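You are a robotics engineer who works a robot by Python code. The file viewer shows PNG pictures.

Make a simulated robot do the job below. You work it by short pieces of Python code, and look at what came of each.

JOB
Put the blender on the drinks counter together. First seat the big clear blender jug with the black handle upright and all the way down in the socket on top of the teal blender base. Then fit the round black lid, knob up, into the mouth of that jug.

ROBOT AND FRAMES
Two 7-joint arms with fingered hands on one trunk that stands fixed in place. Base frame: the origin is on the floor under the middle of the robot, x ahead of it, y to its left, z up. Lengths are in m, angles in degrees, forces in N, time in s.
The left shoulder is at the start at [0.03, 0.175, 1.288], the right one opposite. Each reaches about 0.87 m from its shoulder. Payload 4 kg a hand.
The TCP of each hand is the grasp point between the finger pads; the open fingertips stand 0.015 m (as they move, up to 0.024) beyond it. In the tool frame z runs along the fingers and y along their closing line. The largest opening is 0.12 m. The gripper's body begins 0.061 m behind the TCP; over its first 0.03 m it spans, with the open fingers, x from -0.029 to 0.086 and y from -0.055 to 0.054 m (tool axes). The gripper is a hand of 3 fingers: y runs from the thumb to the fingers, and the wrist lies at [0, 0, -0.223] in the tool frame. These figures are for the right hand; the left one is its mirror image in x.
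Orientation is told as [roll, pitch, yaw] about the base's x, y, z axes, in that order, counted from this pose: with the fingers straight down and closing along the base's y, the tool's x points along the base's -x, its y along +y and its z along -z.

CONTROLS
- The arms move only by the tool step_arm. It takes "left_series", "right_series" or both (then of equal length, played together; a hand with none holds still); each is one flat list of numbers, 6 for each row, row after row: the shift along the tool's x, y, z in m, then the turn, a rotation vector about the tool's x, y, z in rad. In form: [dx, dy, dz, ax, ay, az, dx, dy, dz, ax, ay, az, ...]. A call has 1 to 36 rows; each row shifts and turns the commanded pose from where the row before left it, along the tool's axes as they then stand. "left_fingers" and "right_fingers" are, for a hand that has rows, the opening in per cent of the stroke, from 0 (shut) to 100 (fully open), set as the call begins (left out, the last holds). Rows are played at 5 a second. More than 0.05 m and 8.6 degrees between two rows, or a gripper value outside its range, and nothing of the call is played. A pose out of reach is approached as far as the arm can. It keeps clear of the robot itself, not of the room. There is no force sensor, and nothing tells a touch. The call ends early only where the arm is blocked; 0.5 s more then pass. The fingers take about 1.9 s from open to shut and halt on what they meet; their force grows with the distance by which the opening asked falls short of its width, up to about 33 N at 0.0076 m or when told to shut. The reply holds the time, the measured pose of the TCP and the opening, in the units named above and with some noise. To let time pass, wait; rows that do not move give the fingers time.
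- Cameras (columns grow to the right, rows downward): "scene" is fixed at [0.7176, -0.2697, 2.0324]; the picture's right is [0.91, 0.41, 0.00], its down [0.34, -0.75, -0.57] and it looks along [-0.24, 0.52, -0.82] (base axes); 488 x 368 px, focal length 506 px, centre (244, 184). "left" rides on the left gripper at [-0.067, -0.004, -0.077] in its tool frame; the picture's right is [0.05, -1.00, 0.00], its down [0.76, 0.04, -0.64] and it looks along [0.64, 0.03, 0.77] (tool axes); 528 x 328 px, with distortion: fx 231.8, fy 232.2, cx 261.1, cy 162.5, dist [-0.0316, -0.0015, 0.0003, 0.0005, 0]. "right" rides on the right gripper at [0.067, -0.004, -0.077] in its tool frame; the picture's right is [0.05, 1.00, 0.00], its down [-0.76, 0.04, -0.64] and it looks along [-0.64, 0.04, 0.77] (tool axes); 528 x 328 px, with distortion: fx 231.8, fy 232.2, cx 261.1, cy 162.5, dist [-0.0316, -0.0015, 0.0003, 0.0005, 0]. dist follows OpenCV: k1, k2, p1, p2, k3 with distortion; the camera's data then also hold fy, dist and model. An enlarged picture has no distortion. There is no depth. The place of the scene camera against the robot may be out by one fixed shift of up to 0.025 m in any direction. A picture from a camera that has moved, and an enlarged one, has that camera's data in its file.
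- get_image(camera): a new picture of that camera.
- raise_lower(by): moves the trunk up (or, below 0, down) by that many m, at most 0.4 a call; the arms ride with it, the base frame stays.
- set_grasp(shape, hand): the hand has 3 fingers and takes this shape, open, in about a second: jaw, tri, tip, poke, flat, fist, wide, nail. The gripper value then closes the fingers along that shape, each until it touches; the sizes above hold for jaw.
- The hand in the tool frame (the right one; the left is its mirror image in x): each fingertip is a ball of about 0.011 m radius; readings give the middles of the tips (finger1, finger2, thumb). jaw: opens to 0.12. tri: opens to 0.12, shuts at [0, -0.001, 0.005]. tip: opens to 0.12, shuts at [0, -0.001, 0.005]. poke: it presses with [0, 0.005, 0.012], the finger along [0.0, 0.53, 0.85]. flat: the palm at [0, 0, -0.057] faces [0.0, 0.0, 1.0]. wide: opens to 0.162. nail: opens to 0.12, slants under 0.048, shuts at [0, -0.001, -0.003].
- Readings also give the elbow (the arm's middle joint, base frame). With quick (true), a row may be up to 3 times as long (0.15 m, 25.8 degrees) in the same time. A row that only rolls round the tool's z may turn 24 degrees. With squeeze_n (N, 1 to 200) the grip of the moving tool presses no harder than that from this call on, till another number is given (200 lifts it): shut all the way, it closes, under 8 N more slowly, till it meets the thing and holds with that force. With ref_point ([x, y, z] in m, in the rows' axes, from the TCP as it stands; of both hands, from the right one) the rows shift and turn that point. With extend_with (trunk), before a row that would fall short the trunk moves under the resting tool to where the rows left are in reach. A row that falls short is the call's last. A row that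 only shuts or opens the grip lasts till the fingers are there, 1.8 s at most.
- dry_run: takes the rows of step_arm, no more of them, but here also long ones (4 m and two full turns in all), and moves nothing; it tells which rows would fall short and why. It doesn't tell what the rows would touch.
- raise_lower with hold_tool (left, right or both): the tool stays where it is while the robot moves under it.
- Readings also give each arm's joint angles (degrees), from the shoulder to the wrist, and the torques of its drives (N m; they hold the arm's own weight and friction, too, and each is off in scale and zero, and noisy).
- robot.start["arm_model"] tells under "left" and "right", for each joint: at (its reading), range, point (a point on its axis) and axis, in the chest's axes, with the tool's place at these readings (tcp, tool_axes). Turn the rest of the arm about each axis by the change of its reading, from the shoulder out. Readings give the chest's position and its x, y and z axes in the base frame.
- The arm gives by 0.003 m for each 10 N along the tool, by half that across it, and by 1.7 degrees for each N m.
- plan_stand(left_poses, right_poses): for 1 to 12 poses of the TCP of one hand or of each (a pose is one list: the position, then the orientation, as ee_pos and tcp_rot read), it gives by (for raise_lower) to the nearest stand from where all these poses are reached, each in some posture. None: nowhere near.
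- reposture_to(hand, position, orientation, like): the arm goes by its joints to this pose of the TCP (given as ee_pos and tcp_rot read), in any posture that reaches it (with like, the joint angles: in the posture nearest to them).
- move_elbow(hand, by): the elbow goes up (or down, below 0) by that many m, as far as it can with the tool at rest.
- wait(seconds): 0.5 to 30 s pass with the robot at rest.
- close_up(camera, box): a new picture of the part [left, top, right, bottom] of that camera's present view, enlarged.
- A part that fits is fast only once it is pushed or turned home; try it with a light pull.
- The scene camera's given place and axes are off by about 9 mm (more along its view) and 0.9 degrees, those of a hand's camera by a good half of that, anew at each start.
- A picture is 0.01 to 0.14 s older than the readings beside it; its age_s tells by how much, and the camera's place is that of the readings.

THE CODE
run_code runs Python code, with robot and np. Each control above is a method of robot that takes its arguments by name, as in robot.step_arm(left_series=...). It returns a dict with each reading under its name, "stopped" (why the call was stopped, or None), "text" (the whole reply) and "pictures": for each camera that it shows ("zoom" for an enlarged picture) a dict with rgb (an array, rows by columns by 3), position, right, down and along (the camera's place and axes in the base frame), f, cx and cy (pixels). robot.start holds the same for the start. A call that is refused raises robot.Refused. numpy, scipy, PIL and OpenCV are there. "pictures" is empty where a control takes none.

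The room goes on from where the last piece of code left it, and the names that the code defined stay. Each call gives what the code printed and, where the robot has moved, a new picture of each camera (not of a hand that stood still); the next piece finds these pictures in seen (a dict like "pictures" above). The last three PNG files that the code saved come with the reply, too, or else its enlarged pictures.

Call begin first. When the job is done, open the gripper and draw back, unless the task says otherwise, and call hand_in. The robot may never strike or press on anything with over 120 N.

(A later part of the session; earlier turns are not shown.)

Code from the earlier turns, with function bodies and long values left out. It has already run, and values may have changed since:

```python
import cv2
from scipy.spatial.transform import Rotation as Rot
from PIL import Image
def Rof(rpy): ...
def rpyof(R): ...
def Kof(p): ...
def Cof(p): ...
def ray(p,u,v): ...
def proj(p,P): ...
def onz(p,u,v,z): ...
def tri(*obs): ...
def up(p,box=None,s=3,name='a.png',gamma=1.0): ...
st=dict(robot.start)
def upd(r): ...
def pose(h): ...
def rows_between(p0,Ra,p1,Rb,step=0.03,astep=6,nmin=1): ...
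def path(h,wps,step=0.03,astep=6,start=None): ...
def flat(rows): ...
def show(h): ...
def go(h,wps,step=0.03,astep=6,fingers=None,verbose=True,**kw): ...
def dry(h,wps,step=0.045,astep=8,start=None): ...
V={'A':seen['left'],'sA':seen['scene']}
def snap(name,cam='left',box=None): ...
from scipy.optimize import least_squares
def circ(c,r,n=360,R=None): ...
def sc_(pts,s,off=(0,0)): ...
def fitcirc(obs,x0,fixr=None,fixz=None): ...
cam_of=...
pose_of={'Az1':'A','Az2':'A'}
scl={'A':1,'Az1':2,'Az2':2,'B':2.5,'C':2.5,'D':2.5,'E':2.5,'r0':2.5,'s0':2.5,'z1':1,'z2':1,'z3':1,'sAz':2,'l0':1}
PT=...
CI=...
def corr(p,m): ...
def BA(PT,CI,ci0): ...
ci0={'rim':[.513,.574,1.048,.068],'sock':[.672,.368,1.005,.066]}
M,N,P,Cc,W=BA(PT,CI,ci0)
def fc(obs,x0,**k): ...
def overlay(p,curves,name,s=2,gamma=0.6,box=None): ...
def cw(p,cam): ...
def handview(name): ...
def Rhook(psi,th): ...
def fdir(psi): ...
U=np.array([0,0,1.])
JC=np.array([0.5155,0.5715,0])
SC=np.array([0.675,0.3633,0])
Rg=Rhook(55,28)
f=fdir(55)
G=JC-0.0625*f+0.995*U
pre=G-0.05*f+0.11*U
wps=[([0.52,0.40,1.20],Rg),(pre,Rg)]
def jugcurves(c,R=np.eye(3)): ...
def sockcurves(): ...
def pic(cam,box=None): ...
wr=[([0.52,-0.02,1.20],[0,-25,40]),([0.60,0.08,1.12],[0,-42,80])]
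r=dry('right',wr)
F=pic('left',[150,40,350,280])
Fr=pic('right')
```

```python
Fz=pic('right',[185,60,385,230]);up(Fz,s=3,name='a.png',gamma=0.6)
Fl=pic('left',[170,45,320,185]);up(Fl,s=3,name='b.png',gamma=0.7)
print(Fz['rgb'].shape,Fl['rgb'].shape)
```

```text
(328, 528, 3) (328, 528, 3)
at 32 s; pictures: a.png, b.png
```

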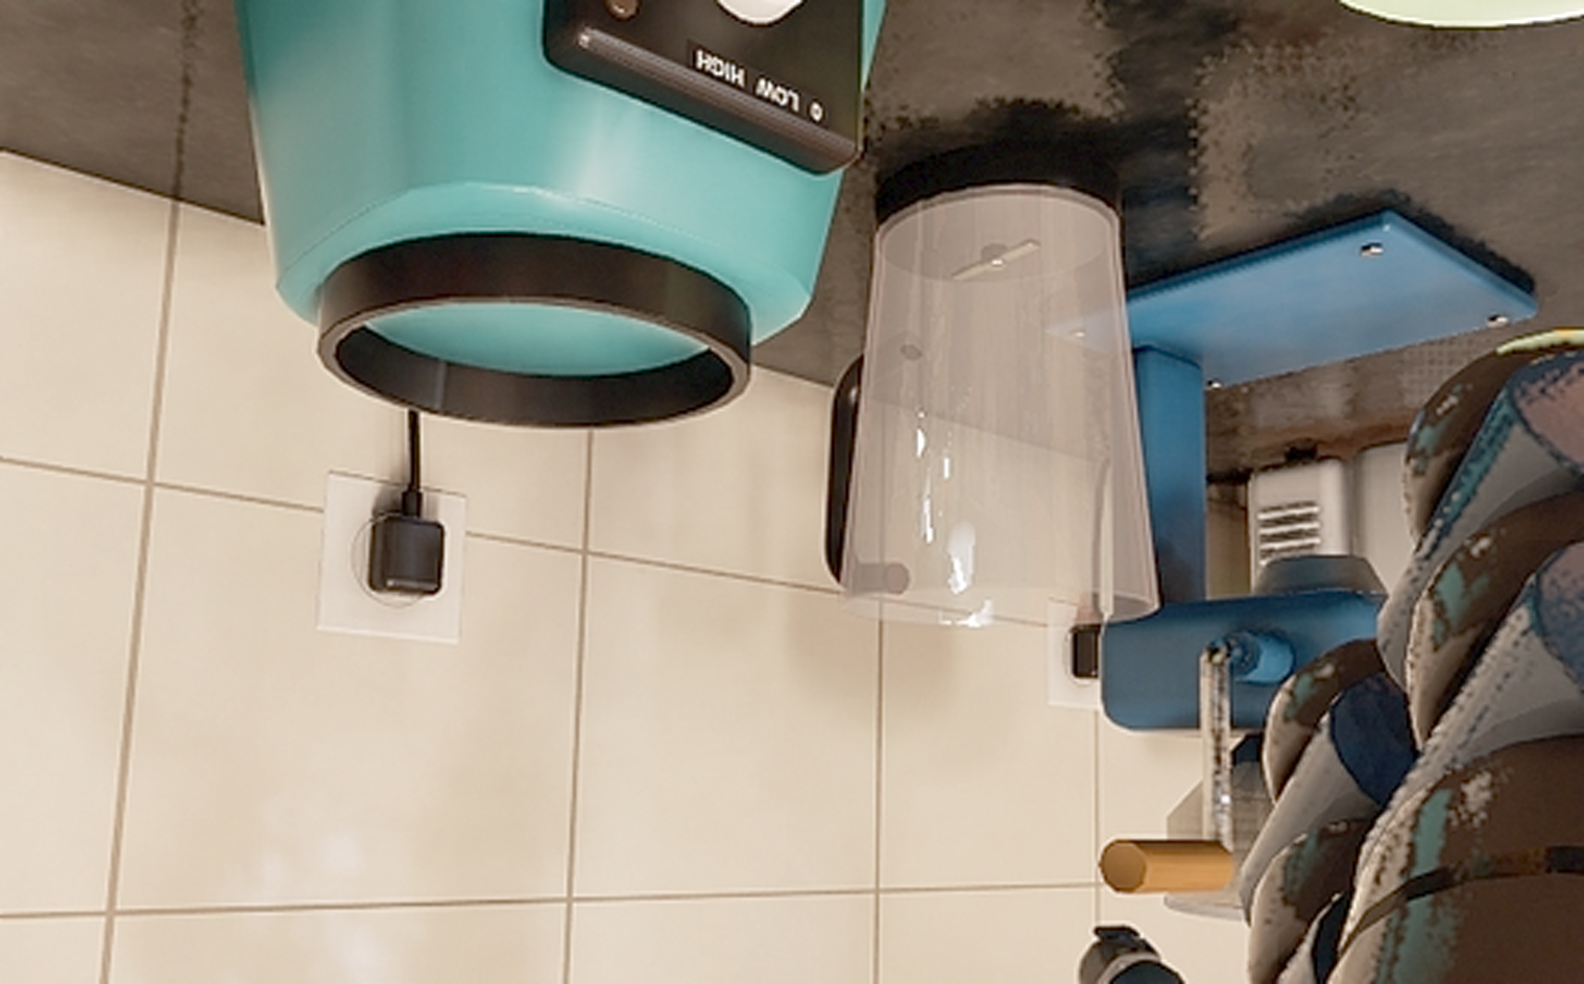

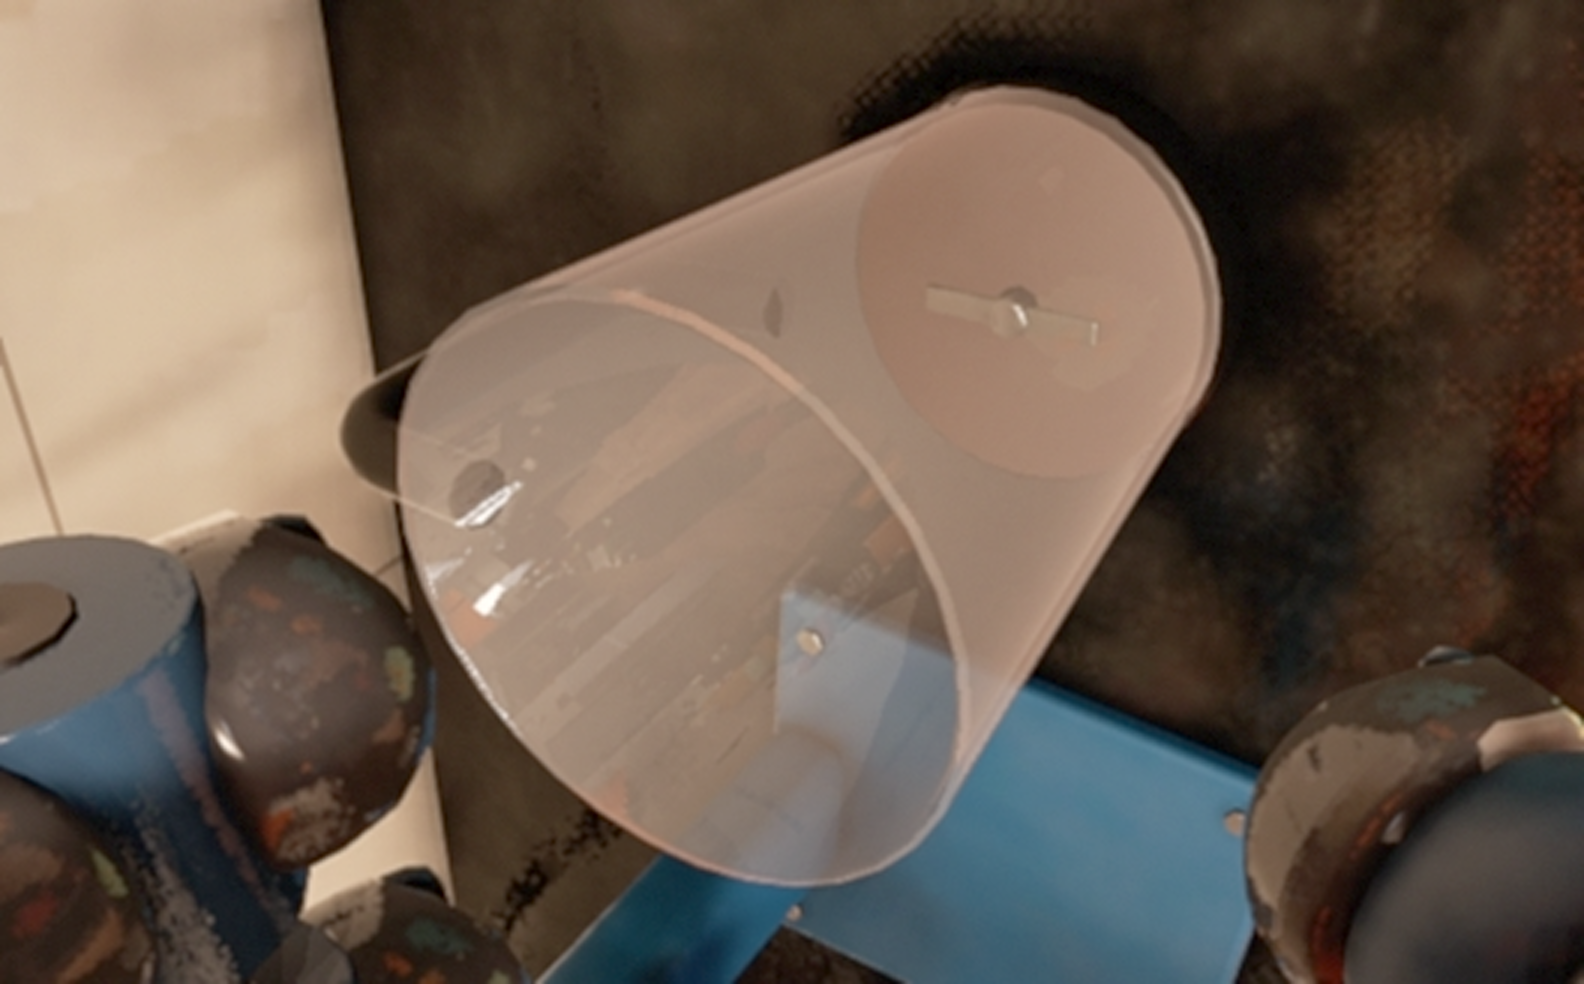

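```python
def addview(name,q,cam,s,same=None):
    V[name]=dict(q['raw'],rgb=q['rgb']);cam_of[name]=cam;scl[name]=s
    if same:pose_of[name]=same
addview('F',F,'left',2.5);addview('Fl',Fl,'left',3,'F');addview('Fr',Fr,'right',2.5);addview('Fz',Fz,'right',3,'Fr')
PT['blade'].update(Fl=(1010,317),Fz=(995,263));PT['hroot'].update(Fl=(478,494),Fz=(897,579));PT['S1'].update(Fl=(809,641),Fz=(1077,333))
PT['S2'].update(Fl=(1237,823),Fz=(1371,250));PT['crank'].update(F=(488,612),Fz=(1121,866));PT['U2'].update(F=(208,22),Fz=(585,551))
PT['U3'].update(Fz=(151,483));PT['T3'].update(Fz=(176,198));PT['T4'].update(Fr=(168,157));PT['U1'].update(Fz=(881,601))
PT['c1'].update(Fr=(1028,106))
PT['S3']=dict(F=(817,542),Fz=(1497,320));PT['S4']=dict(Fl=(794,912),Fz=(1214,383))
PT['dial'].pop('z2',None)
CI['rim']['Fl']=[(399,450),(415,370),(470,310),(570,284),(680,305),(790,370),(890,475),(950,590),(971,700),(958,790),(910,857),(820,886),(720,874),(610,822),(510,726),(425,580)]
CI['rim']['Fz']=[(838,598),(1159,606),(1000,624),(900,617),(1100,622)]
CI['sock']['Fz']=[(317,347),(345,318),(430,297),(520,295),(620,305),(710,332),(750,368),(735,397),(670,420),(570,428),(460,421),(360,390)]
CI['foot']={'Az1':[(520,602),(575,613),(635,595),(680,550),(694,515)],'C':[(425,512),(470,524),(520,508),(558,470),(570,430)],'E':[(510,460),(550,435),(568,395)],'D':[(530,638),(570,638),(610,612),(628,575)],'z1':[(128,290),(150,312),(185,320),(220,314),(243,293)],'Fl':[(970,92),(1030,86),(1110,115),(1180,180),(1218,270),(1218,350)],'Fz':[(880,225),(920,198),(1000,183),(1080,190),(1117,212)]}
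ci0['foot']=[.515,.571,.877,.054]
def cdist(p,curve,pts):
    c=proj(p,curve);a=c[:-1];d=c[1:]-a;out=[]
    for q in pts:
        t=np.clip(((q-a)*d).sum(1)/((d*d).sum(1)+1e-12),0,1);e=q-(a+t[:,None]*d);n=np.hypot(e[:,0],e[:,1]);i=n.argmin()
        out.append(n[i]*np.sign(d[i,0]*e[i,1]-d[i,1]*e[i,0]))
    return np.array(out)
def proj(p,P):
    P=np.atleast_2d(np.array(P,float));q=(P-np.array(p['position']))@Cof(p).T
    x=q[:,0]/q[:,2];y=q[:,1]/q[:,2]
    if p.get('dist') is not None:
        k1,k2,p1,p2,k3=p['dist'];r2=x*x+y*y;s=1+k1*r2+k2*r2*r2
        x,y=x*s+2*p1*x*y+p2*(r2+2*x*x),y*s+p1*(r2+2*y*y)+2*p2*x*y
    return np.c_[p['f']*x+p['cx'],p.get('fy',p['f'])*y+p['cy']]
def BA(PT,CI,ci0):
    views=sorted({pose_of.get(v,v) for d in list(PT.values())+list(CI.values()) for v in d if cam_of[v]!='scene'})
    pn=list(PT);cn=list(CI)
    P0=[tri(*[(corr(V[v],M[cam_of[v]]),*sc_(uv,scl[v])) for v,uv in PT[n].items()])[0] for n in pn]
    x0=np.r_[M['left'],M['right'],M['scene'],np.zeros(6*len(views)),np.ravel(P0),np.ravel([ci0[c] for c in cn])]
    def unpack(x):
        M=dict(left=x[:6],right=x[6:12],scene=x[12:18]);o=18
        N={v:x[o+6*i:o+6*i+6] for i,v in enumerate(views)};o+=6*len(views)
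        P={n:x[o+3*i:o+3*i+3] for i,n in enumerate(pn)};o+=3*len(pn)
        Cc={n:x[o+4*i:o+4*i+4] for i,n in enumerate(cn)}
        W={v:corr(V[v],M[cam_of[v]]+N.get(pose_of.get(v,v),0)) for v in scl}
        return M,N,P,Cc,W
    def sig(v,W):
        z=W[v]['f']/(505 if cam_of[v]=='scene' else 232);return 0.3*z+0.4
    def res(x):
        M,N,P,Cc,W=unpack(x);r=[]
        r+=list(M['left']/np.r_[[.004]*3,[.008]*3])+list(M['right']/np.r_[[.004]*3,[.008]*3])+list(M['scene']/np.r_[[.018]*3,[.014]*3])
        for v in views:r+=list(N[v]/np.r_[[.001]*3,[.003]*3])
        for n in pn:
            for v,uv in PT[n].items(): r+=list((proj(W[v],P[n])[0]-sc_(uv,scl[v]))/sig(v,W))
        for n in cn:
            c=Cc[n];cu=circ(c[:3],c[3],120)
            for v,pts in CI[n].items(): r+=list(cdist(W[v],cu,sc_(pts,scl[v]))/sig(v,W)/1.3)
        return np.array(r)
    s=least_squares(res,x0,loss='soft_l1',x_scale=0.01,max_nfev=25);print('rms',np.sqrt(np.mean(s.fun**2)))
    return unpack(s.x)
M,N,P,Cc,W=BA(PT,CI,ci0)
for k,v in M.items():print(k,v[:3],np.degrees(v[3:]))
for k,v in N.items():print(k,v[:3],np.degrees(v[3:]))
for k,v in P.items():print(k,v,[ (w,np.round(proj(W[w],v)[0]-sc_(uv,scl[w]),1).tolist()) for w,uv in PT[k].items()])
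print(Cc)
```

```text
rms 0.5803700495930909
left [ 0.0036 -0.0026 -0.0018] [-0.3991  0.122   0.108 ]
right [ 0.0045  0.0001 -0.001 ] [-0.2643 -0.1926 -0.1639]
scene [-0.0203 -0.0168  0.0192] [ 0.324  -0.2647 -0.0038]
A [-0.0003  0.0005 -0.0004] [-0.0078 -0.0117  0.1456]
B [ 0.001  -0.0004 -0.0004] [-0.0745  0.1063 -0.0374]
C [-0.0004 -0.0005  0.0005] [-0.0154 -0.0178 -0.0161]
D [-0.0002  0.0007  0.0004] [-0.0293 -0.0395 -0.0891]
E [ 0.0005  0.0001 -0.0012] [ 0.0083 -0.0657  0.0312]
F [-0.0002 -0.0005  0.0007] [0.0764 0.0585 0.0045]
Fr [-0.0001 -0.0003 -0.0001] [ 0.022  -0.1064 -0.0537]
r0 [0.0002 0.0003 0.    ] [-0.0569  0.0709  0.03  ]
T1 [0.5557 0.9168 0.8507] [('D', [0.9, -0.1]), ('B', [-0.5, 0.2]), ('E', [-0.2, 0.4]), ('s0', [0.5, 0.4])]
T2 [0.7301 0.7286 0.8604] [('D', [0.0, -0.0]), ('C', [0.7, -0.1]), ('B', [0.1, 0.2]), ('E', [0.5, 0.2]), ('Az1', [-0.8, -0.2]), ('s0', [-0.1, -0.6])]
T3 [0.9071 0.5537 0.8596] [('D', [-0.7, -0.7]), ('C', [-0.1, -0.0]), ('B', [0.8, -0.2]), ('E', [-0.1, -0.1]), ('s0', [-0.6, 1.0]), ('Fz', [-0.0, 0.1])]
T4 [1.085  0.3771 0.8604] [('D', [-0.1, -0.3]), ('B', [0.1, 0.6]), ('Fr', [-0.2, 0.3])]
U1 [0.5554 0.91   0.9995] [('D', [0.2, -0.3]), ('C', [0.1, -0.0]), ('E', [-0.3, -0.1]), ('s0', [-1.2, 0.5]), ('Fz', [-0.0, -0.7])]
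U2 [0.7311 0.7305 1.0006] [('D', [0.3, 0.3]), ('C', [-0.1, 0.6]), ('B', [0.0, 0.1]), ('s0', [-0.0, -0.7]), ('F', [-0.7, 0.1]), ('Fz', [0.1, 0.2])]
U3 [0.9079 0.5553 1.0009] [('D', [-0.1, 0.0]), ('C', [0.1, -0.0]), ('s0', [-0.3, -0.6]), ('Fz', [-0.5, -0.3])]
O1 [1.0087 0.1522 0.8769] [('B', [-0.2, 0.3]), ('E', [0.2, -0.2]), ('r0', [-0.0, 0.2])]
O2 [0.8823 0.0245 0.8756] [('B', [0.1, -0.2]), ('E', [-0.0, 0.0]), ('r0', [0.1, -0.5])]
S1 [0.4543 0.7209 0.8736] [('Az1', [0.7, 0.2]), ('C', [0.4, 0.2]), ('D', [-0.1, 0.1]), ('E', [-0.9, -0.2]), ('z1', [0.0, -0.2]), ('Fl', [-0.1, 0.6]), ('Fz', [0.0, -0.0])]
S2 [0.3414 0.6072 0.8742] [('A', [0.2, -0.8]), ('E', [-0.2, -0.2]), ('z1', [-0.8, -0.1]), ('Fl', [0.5, 0.4]), ('Fz', [0.0, -0.1])]
c1 [0.398  0.3427 0.8805] [('E', [-1.3, 0.2]), ('s0', [0.2, 1.0]), ('A', [0.2, 0.2]), ('Fr', [-0.2, 0.1])]
c2 [0.3863 0.2955 0.8851] [('E', [-0.1, 0.3]), ('s0', [0.6, 0.2])]
c3 [0.3534 0.3257 0.8872] [('E', [-0.2, 0.3]), ('s0', [0.7, 0.3])]
blade [0.5161 0.5695 0.8923] [('Az1', [0.8, -0.0]), ('C', [-0.6, -0.8]), ('E', [-0.2, -0.3]), ('z1', [-0.1, -1.3]), ('r0', [0.0, -0.3]), ('Fl', [0.7, -0.5]), ('Fz', [-0.2, -0.5])]
hroot [0.5561 0.6213 1.0304] [('Az1', [-0.2, -0.3]), ('C', [-0.4, -0.1]), ('D', [0.3, -0.2]), ('E', [0.2, 0.3]), ('z1', [0.3, 0.4]), ('Fl', [0.4, 0.2]), ('Fz', [-0.3, -0.2])]
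dial [0.5972 0.2817 0.9096] [('B', [0.2, -0.1]), ('E', [-0.9, 0.9]), ('r0', [-0.2, 1.2])]
knob [0.5085 0.1977 0.9084] [('z3', [-0.2, 0.5]), ('r0', [0.4, 0.1])]
crank [0.4602 0.5787 1.1598] [('sAz', [0.3, -0.3]), ('Az1', [0.1, -0.1]), ('F', [0.1, -0.2]), ('Fz', [0.9, 0.1])]
S3 [0.2438 0.7044 0.8741] [('F', [0.1, 0.1]), ('Fz', [-0.1, -0.1])]
S4 [0.3554 0.817  0.8733] [('Fl', [-0.1, -0.2]), ('Fz', [0.3, 0.1])]
{'rim': array([0.516 , 0.5712, 1.0504, 0.0672]), 'sock': array([0.6748, 0.3639, 1.0088, 0.0655]), 'foot': array([0.516 , 0.57  , 0.8797, 0.0538])}
at 32 s; pictures: none, as the robot has not moved
```

```python
JC=np.array([0.516,0.5707,0]);SC=np.array([0.6748,0.3639,0]);ZT=0.860;ZS=1.0088
def jugcurves(c,R=np.eye(3)):
    c=np.array(c,float)
    return [circ(c+R[:,2]*0.1904,0.0672,120,R),circ(c+R[:,2]*0.0197,0.0538,120,R)]
def sockcurves(): return [circ(SC+ZS*U,0.0655,120),circ(SC+ZS*U,0.0595,120)]
G=JC-0.0625*f+0.998*U
go('left',[(G-0.06*f+0.08*U+[0.02,-0.02,0],Rg),(G-0.03*f+0.07*U,Rg)],step=0.02)
go('left',[(G-0.01*f+0.055*U,Rg)],step=0.01)
def rightzoom(c,half=0.16):
    p=pic('right');uv=proj(p,c)[0];d=np.linalg.norm(np.array(c)-p['position']);h=232*half/d
    return pic('right',[max(0,uv[0]-h*1.3),max(0,uv[1]-h),min(528,uv[0]+h*1.3),min(328,uv[1]+h)])
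def flipsave(name): Image.open(name).rotate(180).save(name)
a=pic('left');overlay(a,jugcurves(JC+ZT*U),'a.png',s=2.5)
b=rightzoom(G+0.03*U);overlay(b,jugcurves(JC+ZT*U),'b.png',s=2.5);flipsave('b.png')
```

```text
t 35.1 stopped None left [0.4628, 0.4955, 1.0678] [28.1, 0.5, -35.2] open 0.0502 
  q [3.2, 37.4, -37.4, 106.4, -51.4, 8.5, 73.5] tau [-4.69, -12.86, -1.67, -4.6, -0.16, -0.26, 0.0] elbow [0.2543, 0.2916, 1.5066] chest [0.0014, -0.0003, 1.2878] 
  tips [[-0.0146, 0.0364, 0.0045], [0.0146, 0.0362, 0.0054], [0.0, -0.0373, 0.0031]]
t 36.2 stopped None left [0.4739, 0.5111, 1.0531] [28.3, -0.1, -34.7] open 0.0502 
  q [8.4, 39.9, -33.5, 101.9, -50.0, 8.7, 71.7] tau [-5.41, -15.18, -1.46, -4.58, -0.13, -0.29, 0.04] elbow [0.2609, 0.3089, 1.4926] chest [0.0012, 0.0, 1.2878] 
  tips [[-0.0146, 0.0364, 0.0045], [0.0146, 0.0362, 0.0054], [0.0, -0.0373, 0.0031]]
at 36 s; pictures: scene, left, a.png, b.png
```

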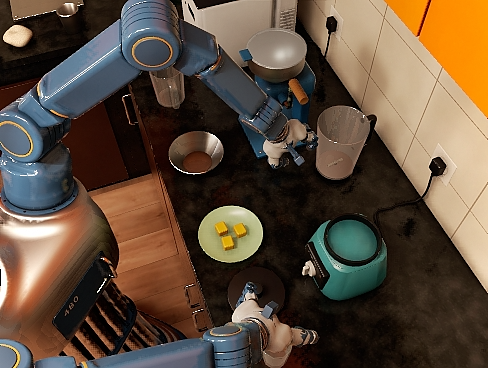

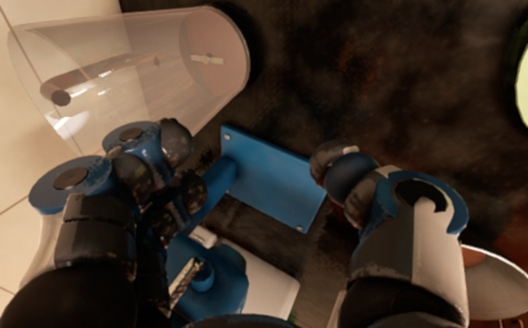

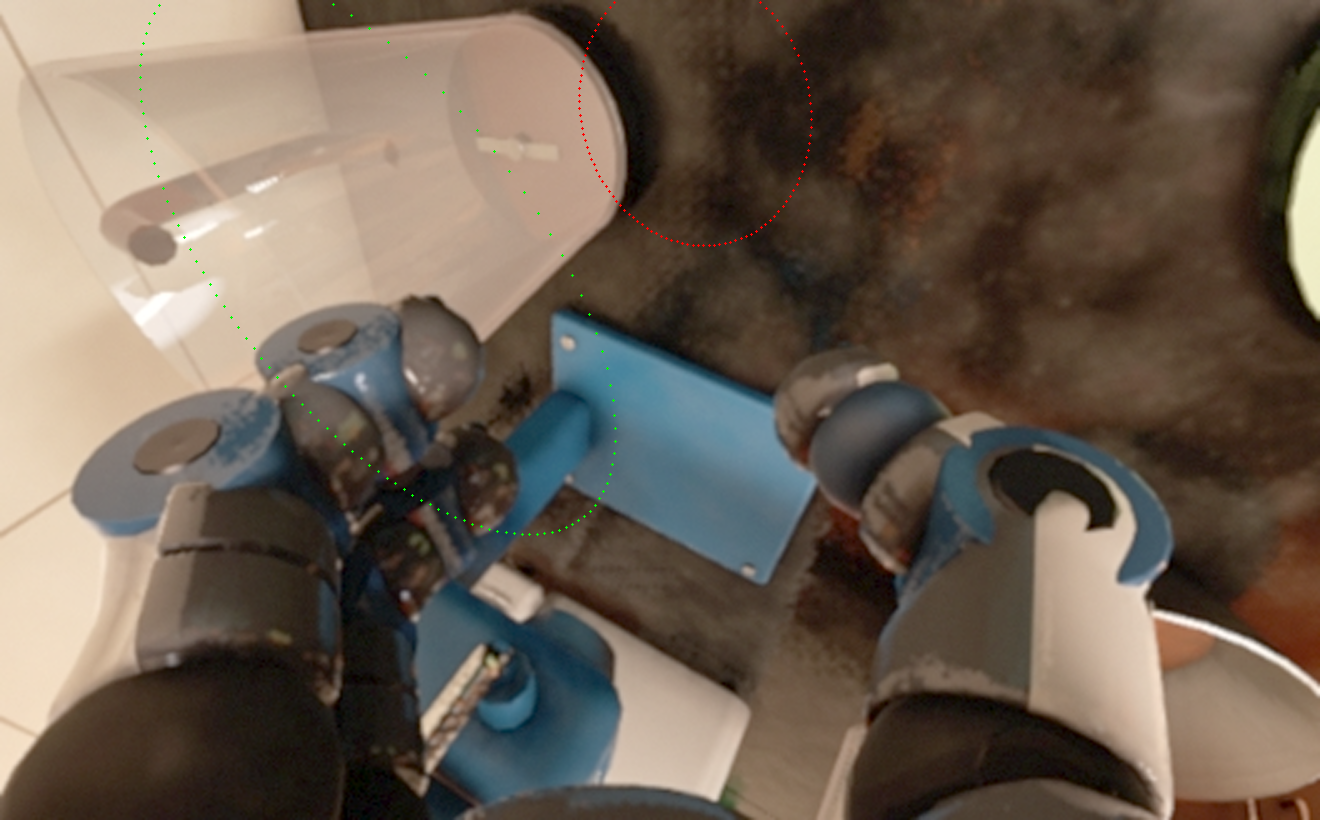

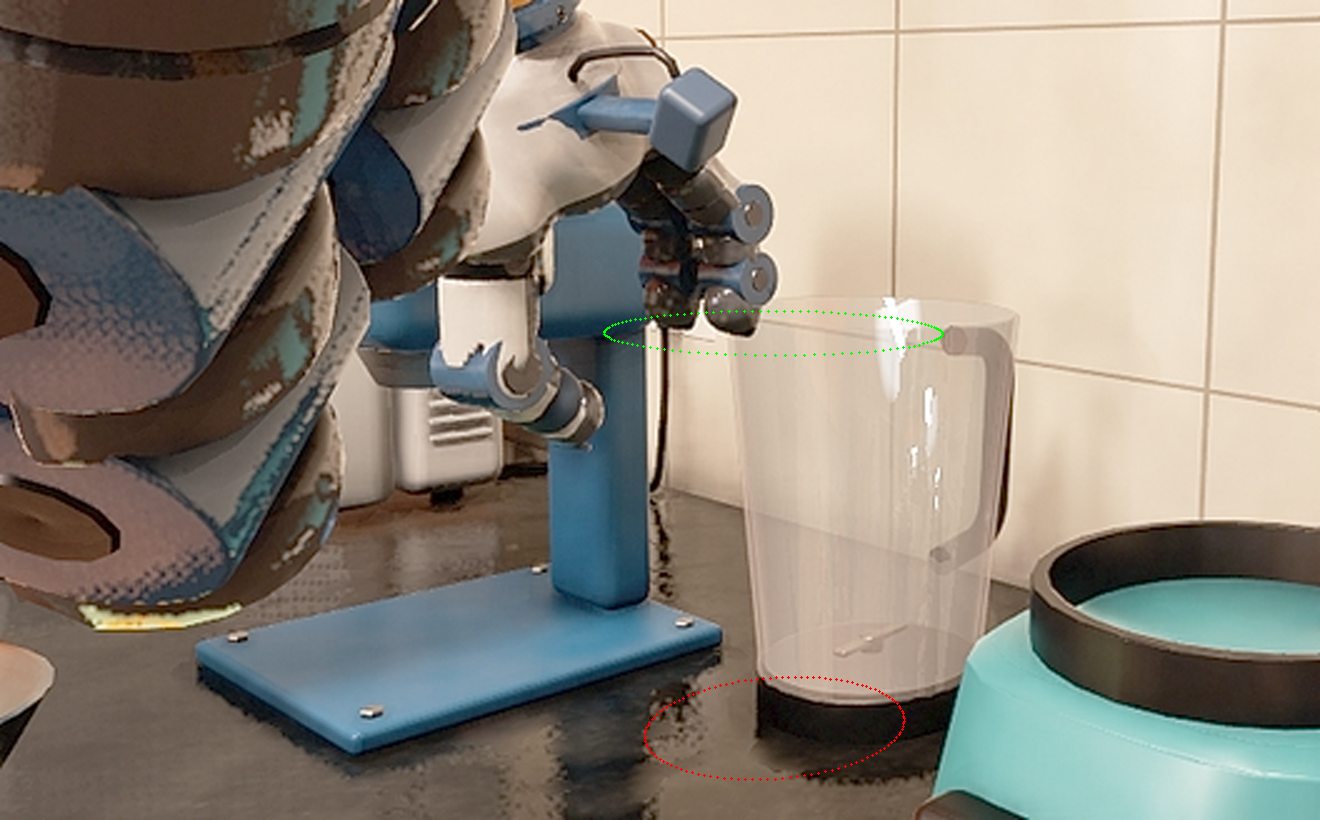

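```python
upd(robot.wait(seconds=1.5));show('left')
H1=pic('scene',[290,85,400,195]);up(H1,s=2.5,name='a.png',gamma=0.6)
H2=pic('right',[250,80,370,185]);up(H2,s=3,name='b.png',gamma=0.6)
H3=pic('left');up(H3,s=2.5,name='c.png',gamma=0.7)
print('diff left',np.abs(H3['rgb'].astype(float)-a['rgb']).mean())
```

```text
t 37.7 stopped None left [0.4741, 0.511, 1.0532] [28.3, -0.1, -34.7] open 0.0502 
  q [8.3, 39.9, -33.5, 101.9, -50.0, 8.7, 71.7] tau [-5.05, -14.73, -1.37, -4.8, -0.11, -0.2, -0.01] elbow [0.2609, 0.3089, 1.4926] chest [0.0014, 0.0, 1.2878] 
  tips [[-0.0146, 0.0364, 0.0045], [0.0146, 0.0362, 0.0054], [0.0, -0.0373, 0.0031]]
diff left 3.3941819105691056
at 38 s; pictures: scene, a.png, b.png, c.png
```

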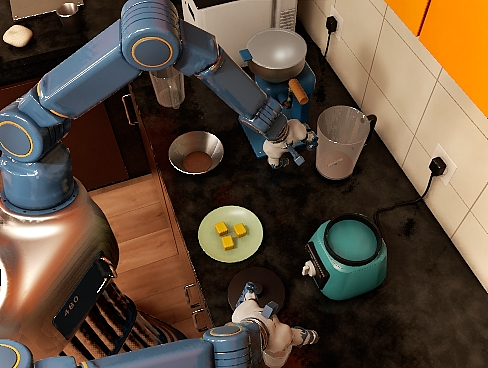

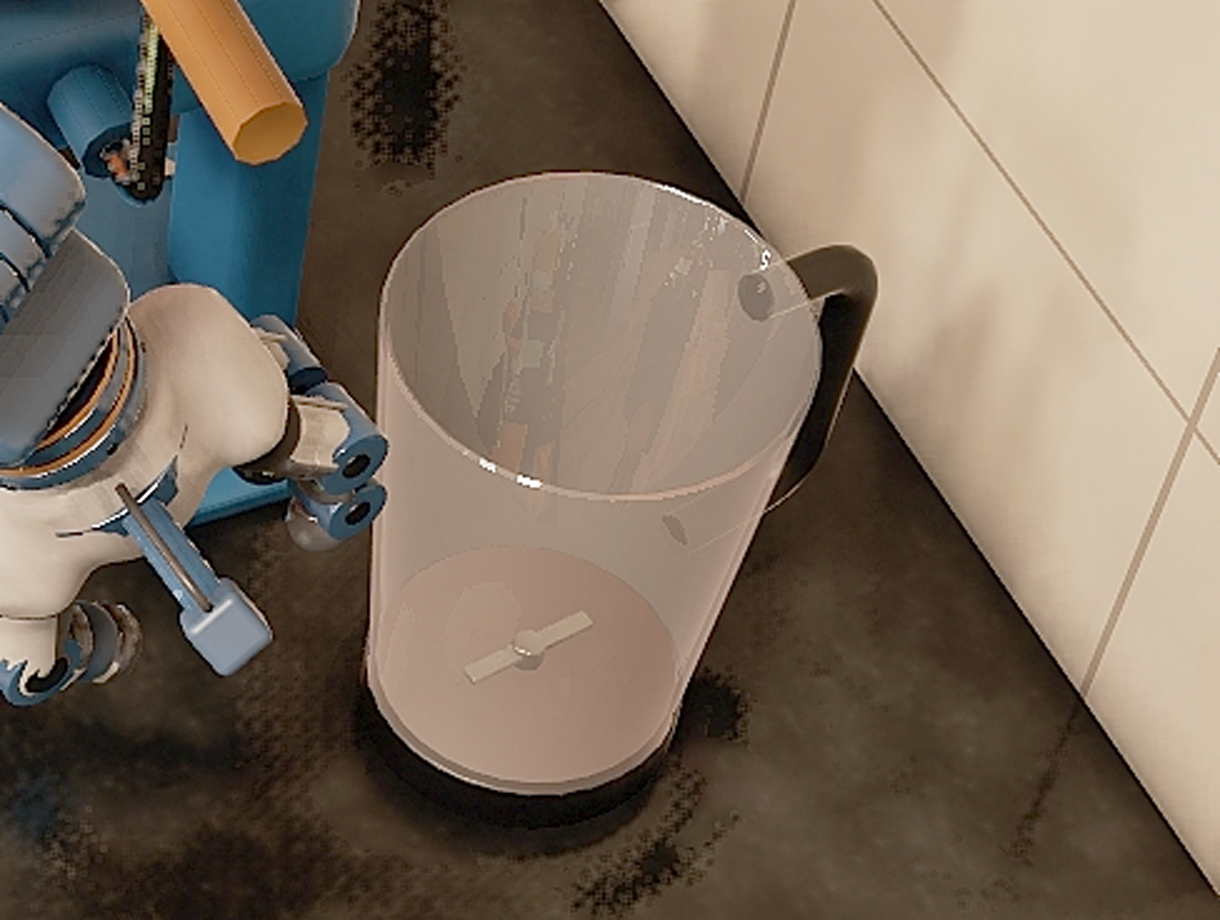

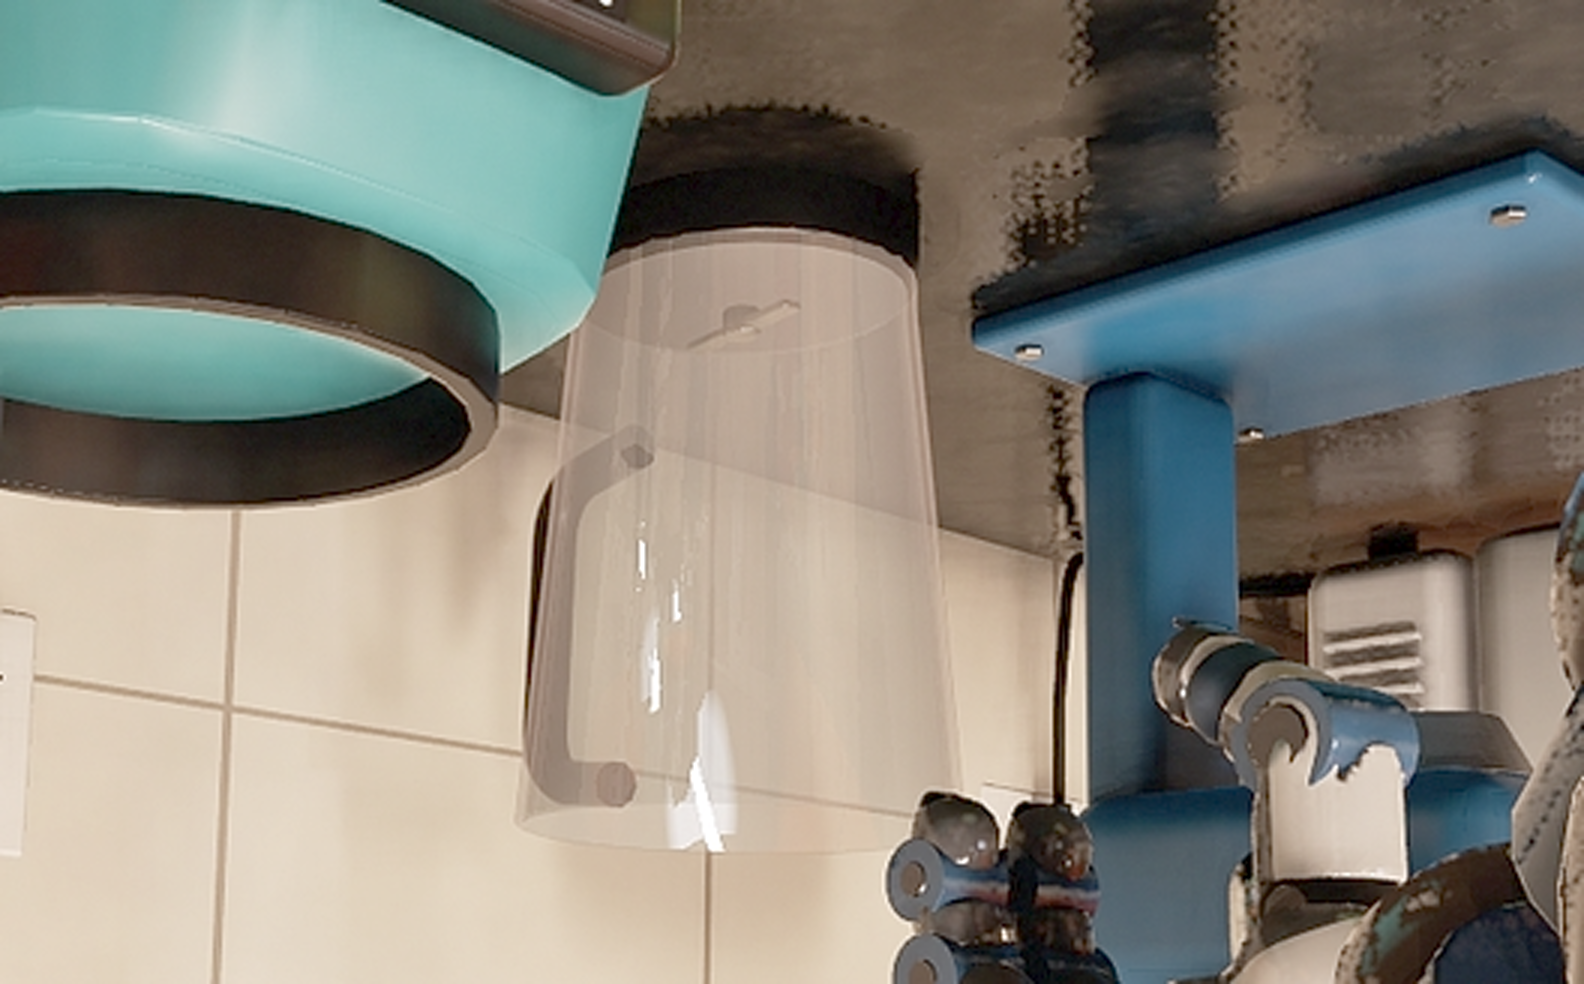

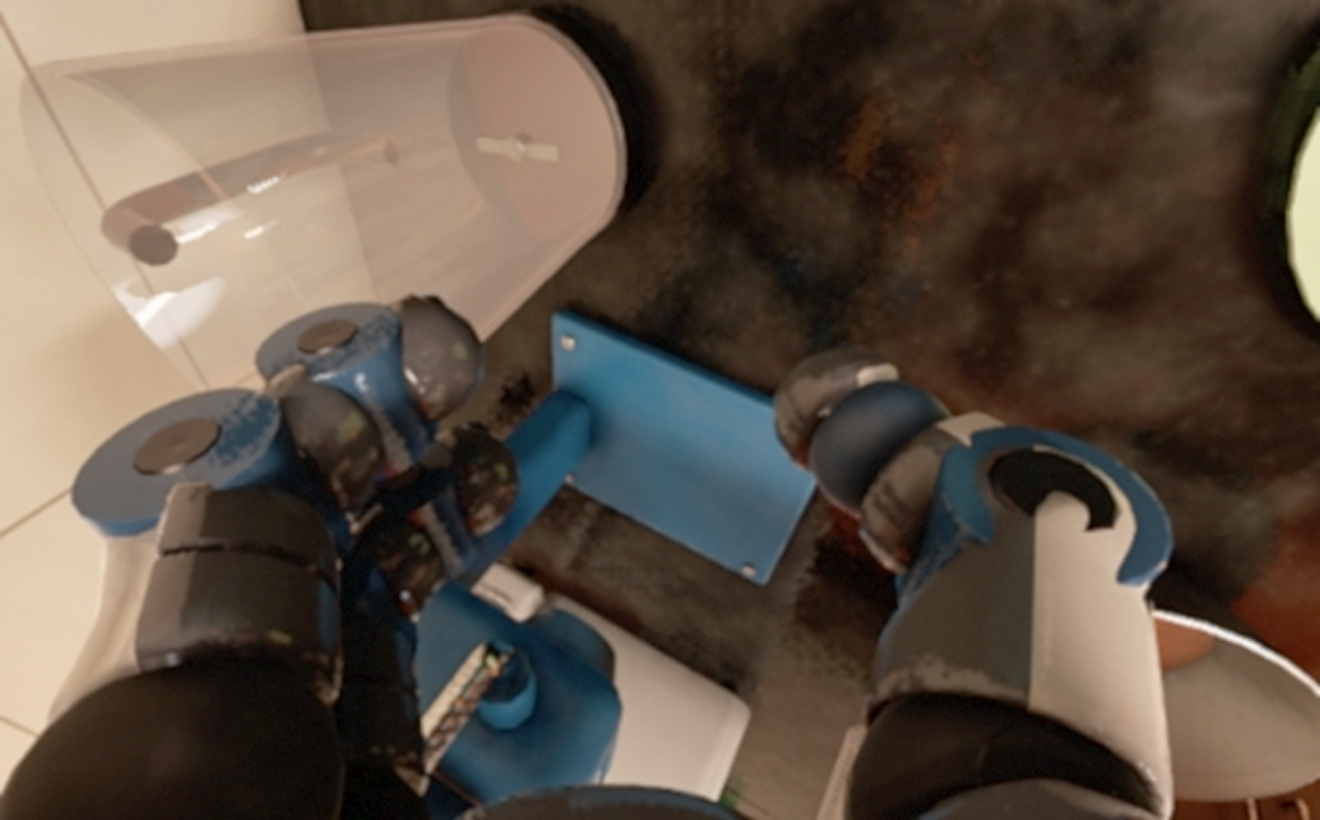

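```python
def fitjug(obs,x0):
    # obs: list of (pic, scale, dict(rim=[],foot=[],blade=(u,v),hroot=(u,v)))
    def res(x):
        R=Rot.from_rotvec([x[3],x[4],0]).as_matrix();c=x[:3];cs=jugcurves(c,R);r=[]
        for p,s,d in obs:
            k=1/(0.3*p['f']/(505 if p['position'][2]>1.9 else 232)+0.4)
            if 'rim' in d:r+=list(k*cdist(p,cs[0],sc_(d['rim'],s)))
            if 'foot' in d:r+=list(k*cdist(p,cs[1],sc_(d['foot'],s)))
            if 'blade' in d:r+=list(k*(proj(p,c+R[:,2]*0.0323)[0]-sc_(d['blade'],s)))
            if 'hroot' in d:r+=list(k*(proj(p,c+R@np.array([0.0646*np.cos(x[5]),0.0646*np.sin(x[5]),0.1704]))[0]-sc_(d['hroot'],s)))
        r.append((x[5]-x0[5])*0.01)
        return np.array(r)
    s=least_squares(res,x0,loss='soft_l1',x_scale=0.01);x=s.x
    R=Rot.from_rotvec([x[3],x[4],0]).as_matrix()
    print('jug foot',x[:3],'axis',R[:,2],'tilt',round(np.degrees(np.arccos(R[2,2])),2),'handle',round(np.degrees(x[5]),1),'rms',round(np.sqrt(np.mean(s.fun**2)),2))
    return x,R
o1=(H1,2.5,dict(rim=[(378,320),(400,245),(470,188),(570,170),(680,188),(770,250),(822,345),(800,425),(730,480),(630,500),(530,487),(430,425)],foot=[(385,720),(440,772),(530,795),(610,783),(665,742)],blade=(526,646),hroot=(756,296)))
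o2=(H2,3,dict(rim=[(515,822),(600,845),(720,853),(850,852)],foot=[(620,247),(690,230),(780,227),(860,237),(910,263)],blade=(742,327),hroot=(616,785)))
o3=(H3,2.5,dict(rim=[(19,95),(35,68),(30,170),(110,295)],foot=[(520,14),(570,40),(610,95),(626,160),(618,205)],blade=(517,148),hroot=(153,244)))
x,Rj=fitjug([o1,o2,o3],[0.55,0.63,0.86,0,0,0.9])
x,Rj=fitjug([o2,o3],[0.55,0.63,0.86,0,0,0.9])
```

```text
jug foot [0.5539 0.6479 0.8599] axis [-0.0046 -0.0077  1.    ] tilt 0.52 handle 54.3 rms 1.24
jug foot [0.5539 0.6482 0.8601] axis [-0.0099 -0.0144  0.9998] tilt 1.0 handle 53.9 rms 1.42
at 38 s; pictures: none, as the robot has not moved
```

```python
JC=np.array([0.5535,0.6475,0]);psi=75;f=fdir(psi);Rg=Rhook(psi,28)
G=JC-0.0625*f+0.998*U
p,R=pose('left')
wps=[(p+[0.025,-0.035,0.025],R),(G-0.06*f+0.09*U,Rg)]
dry('left',wps+[(G+0.075*U,Rg),(G,Rg)])
go('left',wps,step=0.015,astep=4)
a=pic('left');overlay(a,jugcurves(JC+ZT*U)+[P['crank']],'a.png',s=2.5)
b=rightzoom(G+0.03*U);overlay(b,jugcurves(JC+ZT*U)+[P['crank']],'b.png',s=2.5);flipsave('b.png')
```

```text
9 every row is in reach
left fingertips at the last pose, as now bent (base frame): [[0.561, 0.616, 1.01], [0.532, 0.624, 1.01], [0.529, 0.557, 0.978]]
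t 40.0 stopped None left [0.5231, 0.5299, 1.089] [27.5, 0.4, -15.4] open 0.0502 
  q [12.5, 43.9, -23.7, 81.6, -39.6, 33.8, 76.5] tau [-5.47, -16.5, -1.08, -5.71, -0.43, -0.2, 0.03] elbow [0.2744, 0.3137, 1.469] chest [0.0015, 0.0001, 1.2882] 
  tips [[-0.0146, 0.0364, 0.0045], [0.0146, 0.0362, 0.0054], [0.0, -0.0373, 0.0031]]
at 40 s; pictures: scene, left, a.png, b.png
```

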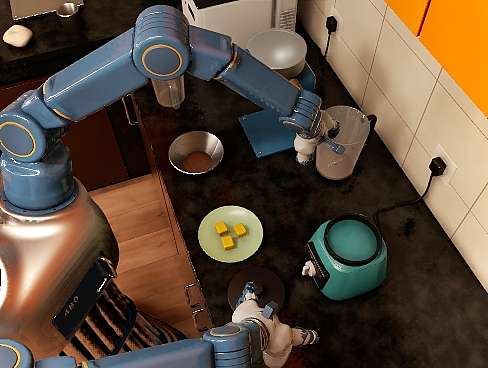

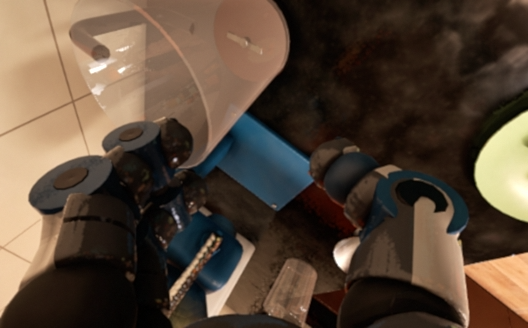

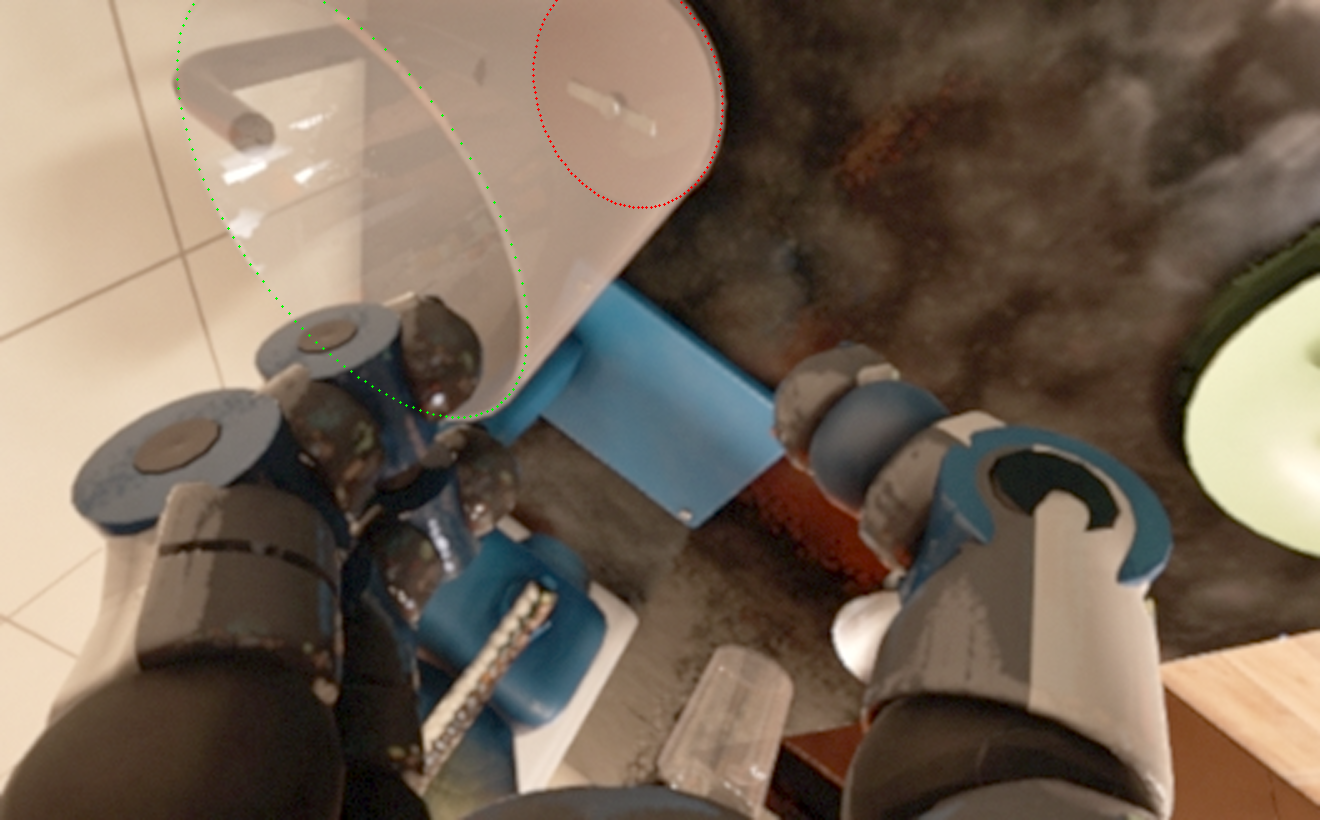

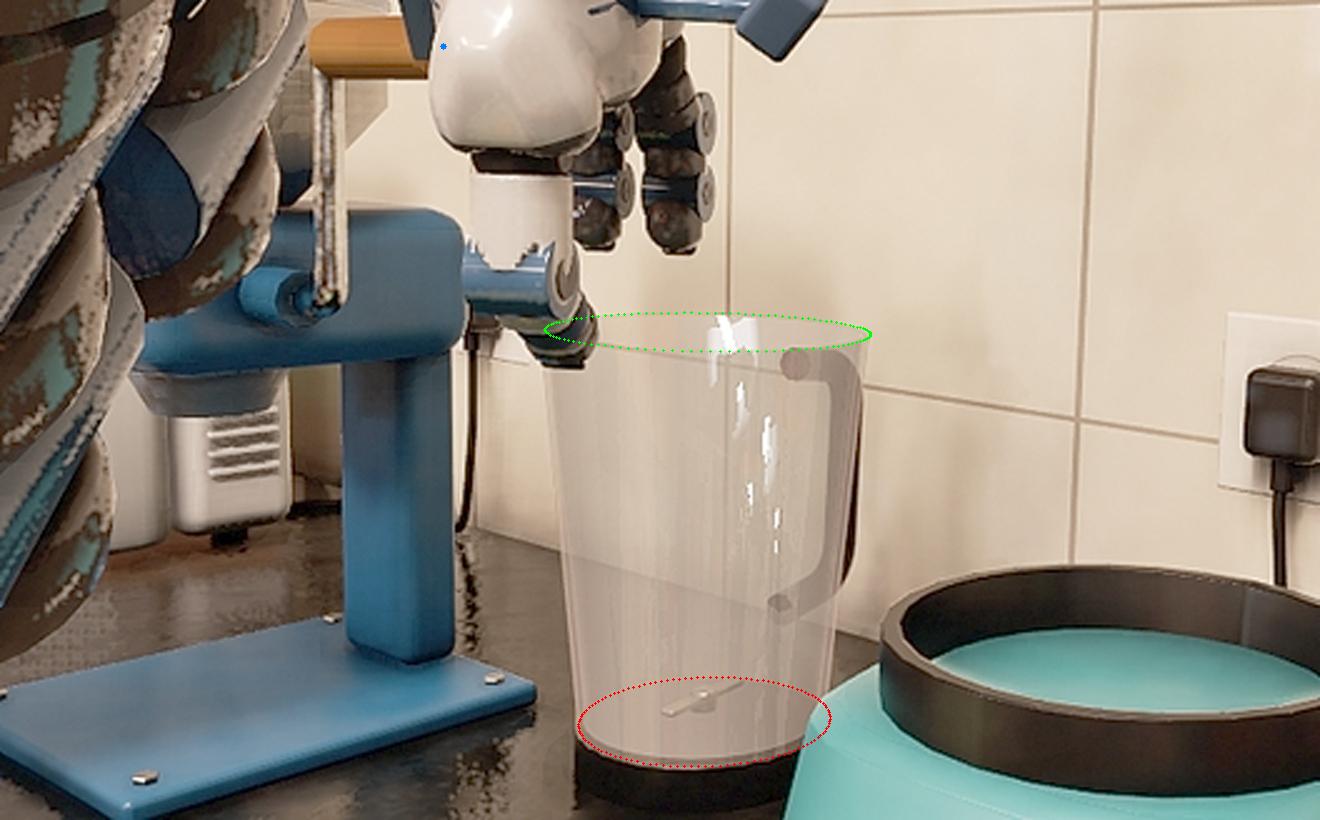

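```python
go('left',[(G-0.004*f+0.085*U,Rg),(G-0.004*f+0.065*U,Rg)],step=0.012,astep=4)
a=pic('left');overlay(a,jugcurves(JC+ZT*U)+[P['crank']],'a.png',s=2)
b=rightzoom(G+0.05*U,0.18);overlay(b,jugcurves(JC+ZT*U)+[P['crank']],'b.png',s=2);flipsave('b.png')
```

```text
t 41.9 stopped None left [0.5342, 0.5833, 1.0615] [28.0, -0.3, -15.0] open 0.0502 
  q [21.0, 50.6, -20.3, 69.3, -35.9, 34.4, 69.2] tau [-5.83, -18.85, -0.76, -5.96, -0.36, -0.3, -0.03] elbow [0.2877, 0.343, 1.4259] chest [0.0013, 0.0, 1.2883] 
  tips [[-0.0146, 0.0364, 0.0045], [0.0146, 0.0362, 0.0054], [0.0, -0.0373, 0.0031]]
at 42 s; pictures: scene, left, a.png, b.png
```

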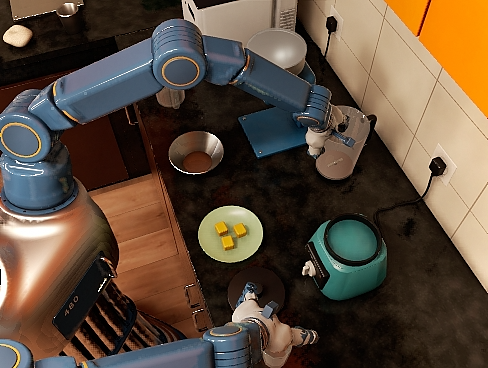

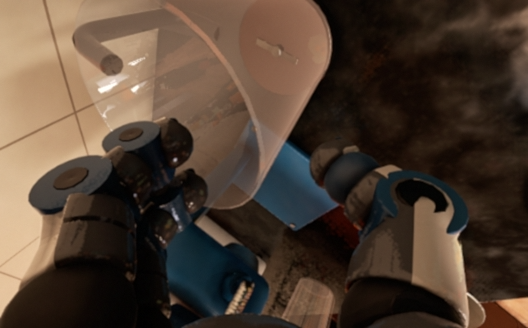

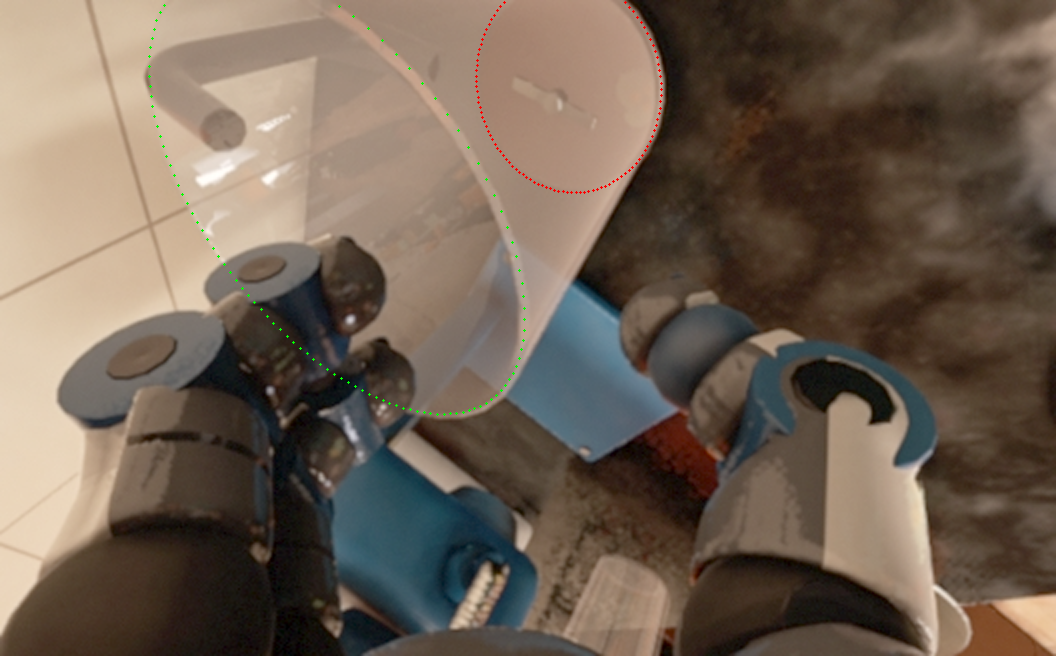

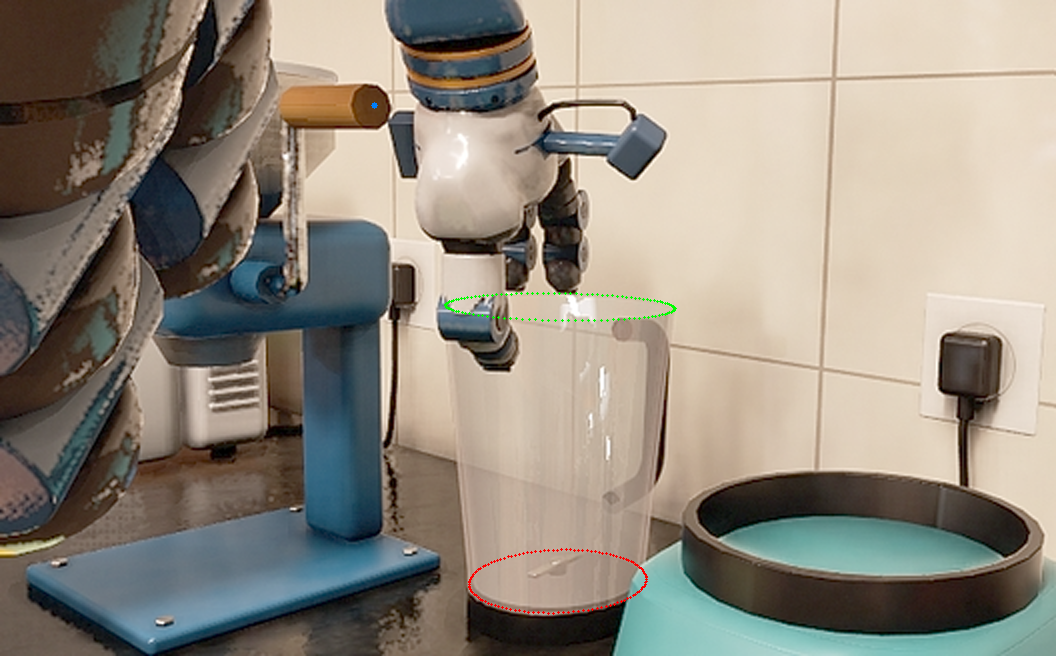

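```python
go('left',[(G+0.002*U,Rg)],step=0.01,astep=4)
a=pic('left');overlay(a,jugcurves(JC+ZT*U)+[P['crank']],'a.png',s=2)
b=rightzoom(G+0.05*U,0.18);overlay(b,jugcurves(JC+ZT*U)+[P['crank']],'b.png',s=2);flipsave('b.png')
tau_empty=np.mean([upd(robot.wait(seconds=0.5))['left_joint torques'] for i in range(3)],0);print(tau_empty)
```

```text
t 43.8 stopped None left [0.5388, 0.5872, 0.9997] [28.0, -0.3, -14.9] open 0.0502 
  q [23.3, 58.7, -21.1, 64.5, -35.3, 30.7, 70.8] tau [-5.8, -19.67, -1.15, -5.75, -0.35, -0.28, -0.01] elbow [0.3011, 0.3467, 1.3761] chest [0.0014, 0.0001, 1.2883] 
  tips [[-0.0146, 0.0364, 0.0045], [0.0146, 0.0362, 0.0054], [0.0, -0.0373, 0.0031]]
[ -5.68   -19.2867  -0.97    -5.94    -0.3033  -0.2333  -0.0167]
at 45 s; pictures: scene, left, a.png, b.png
```

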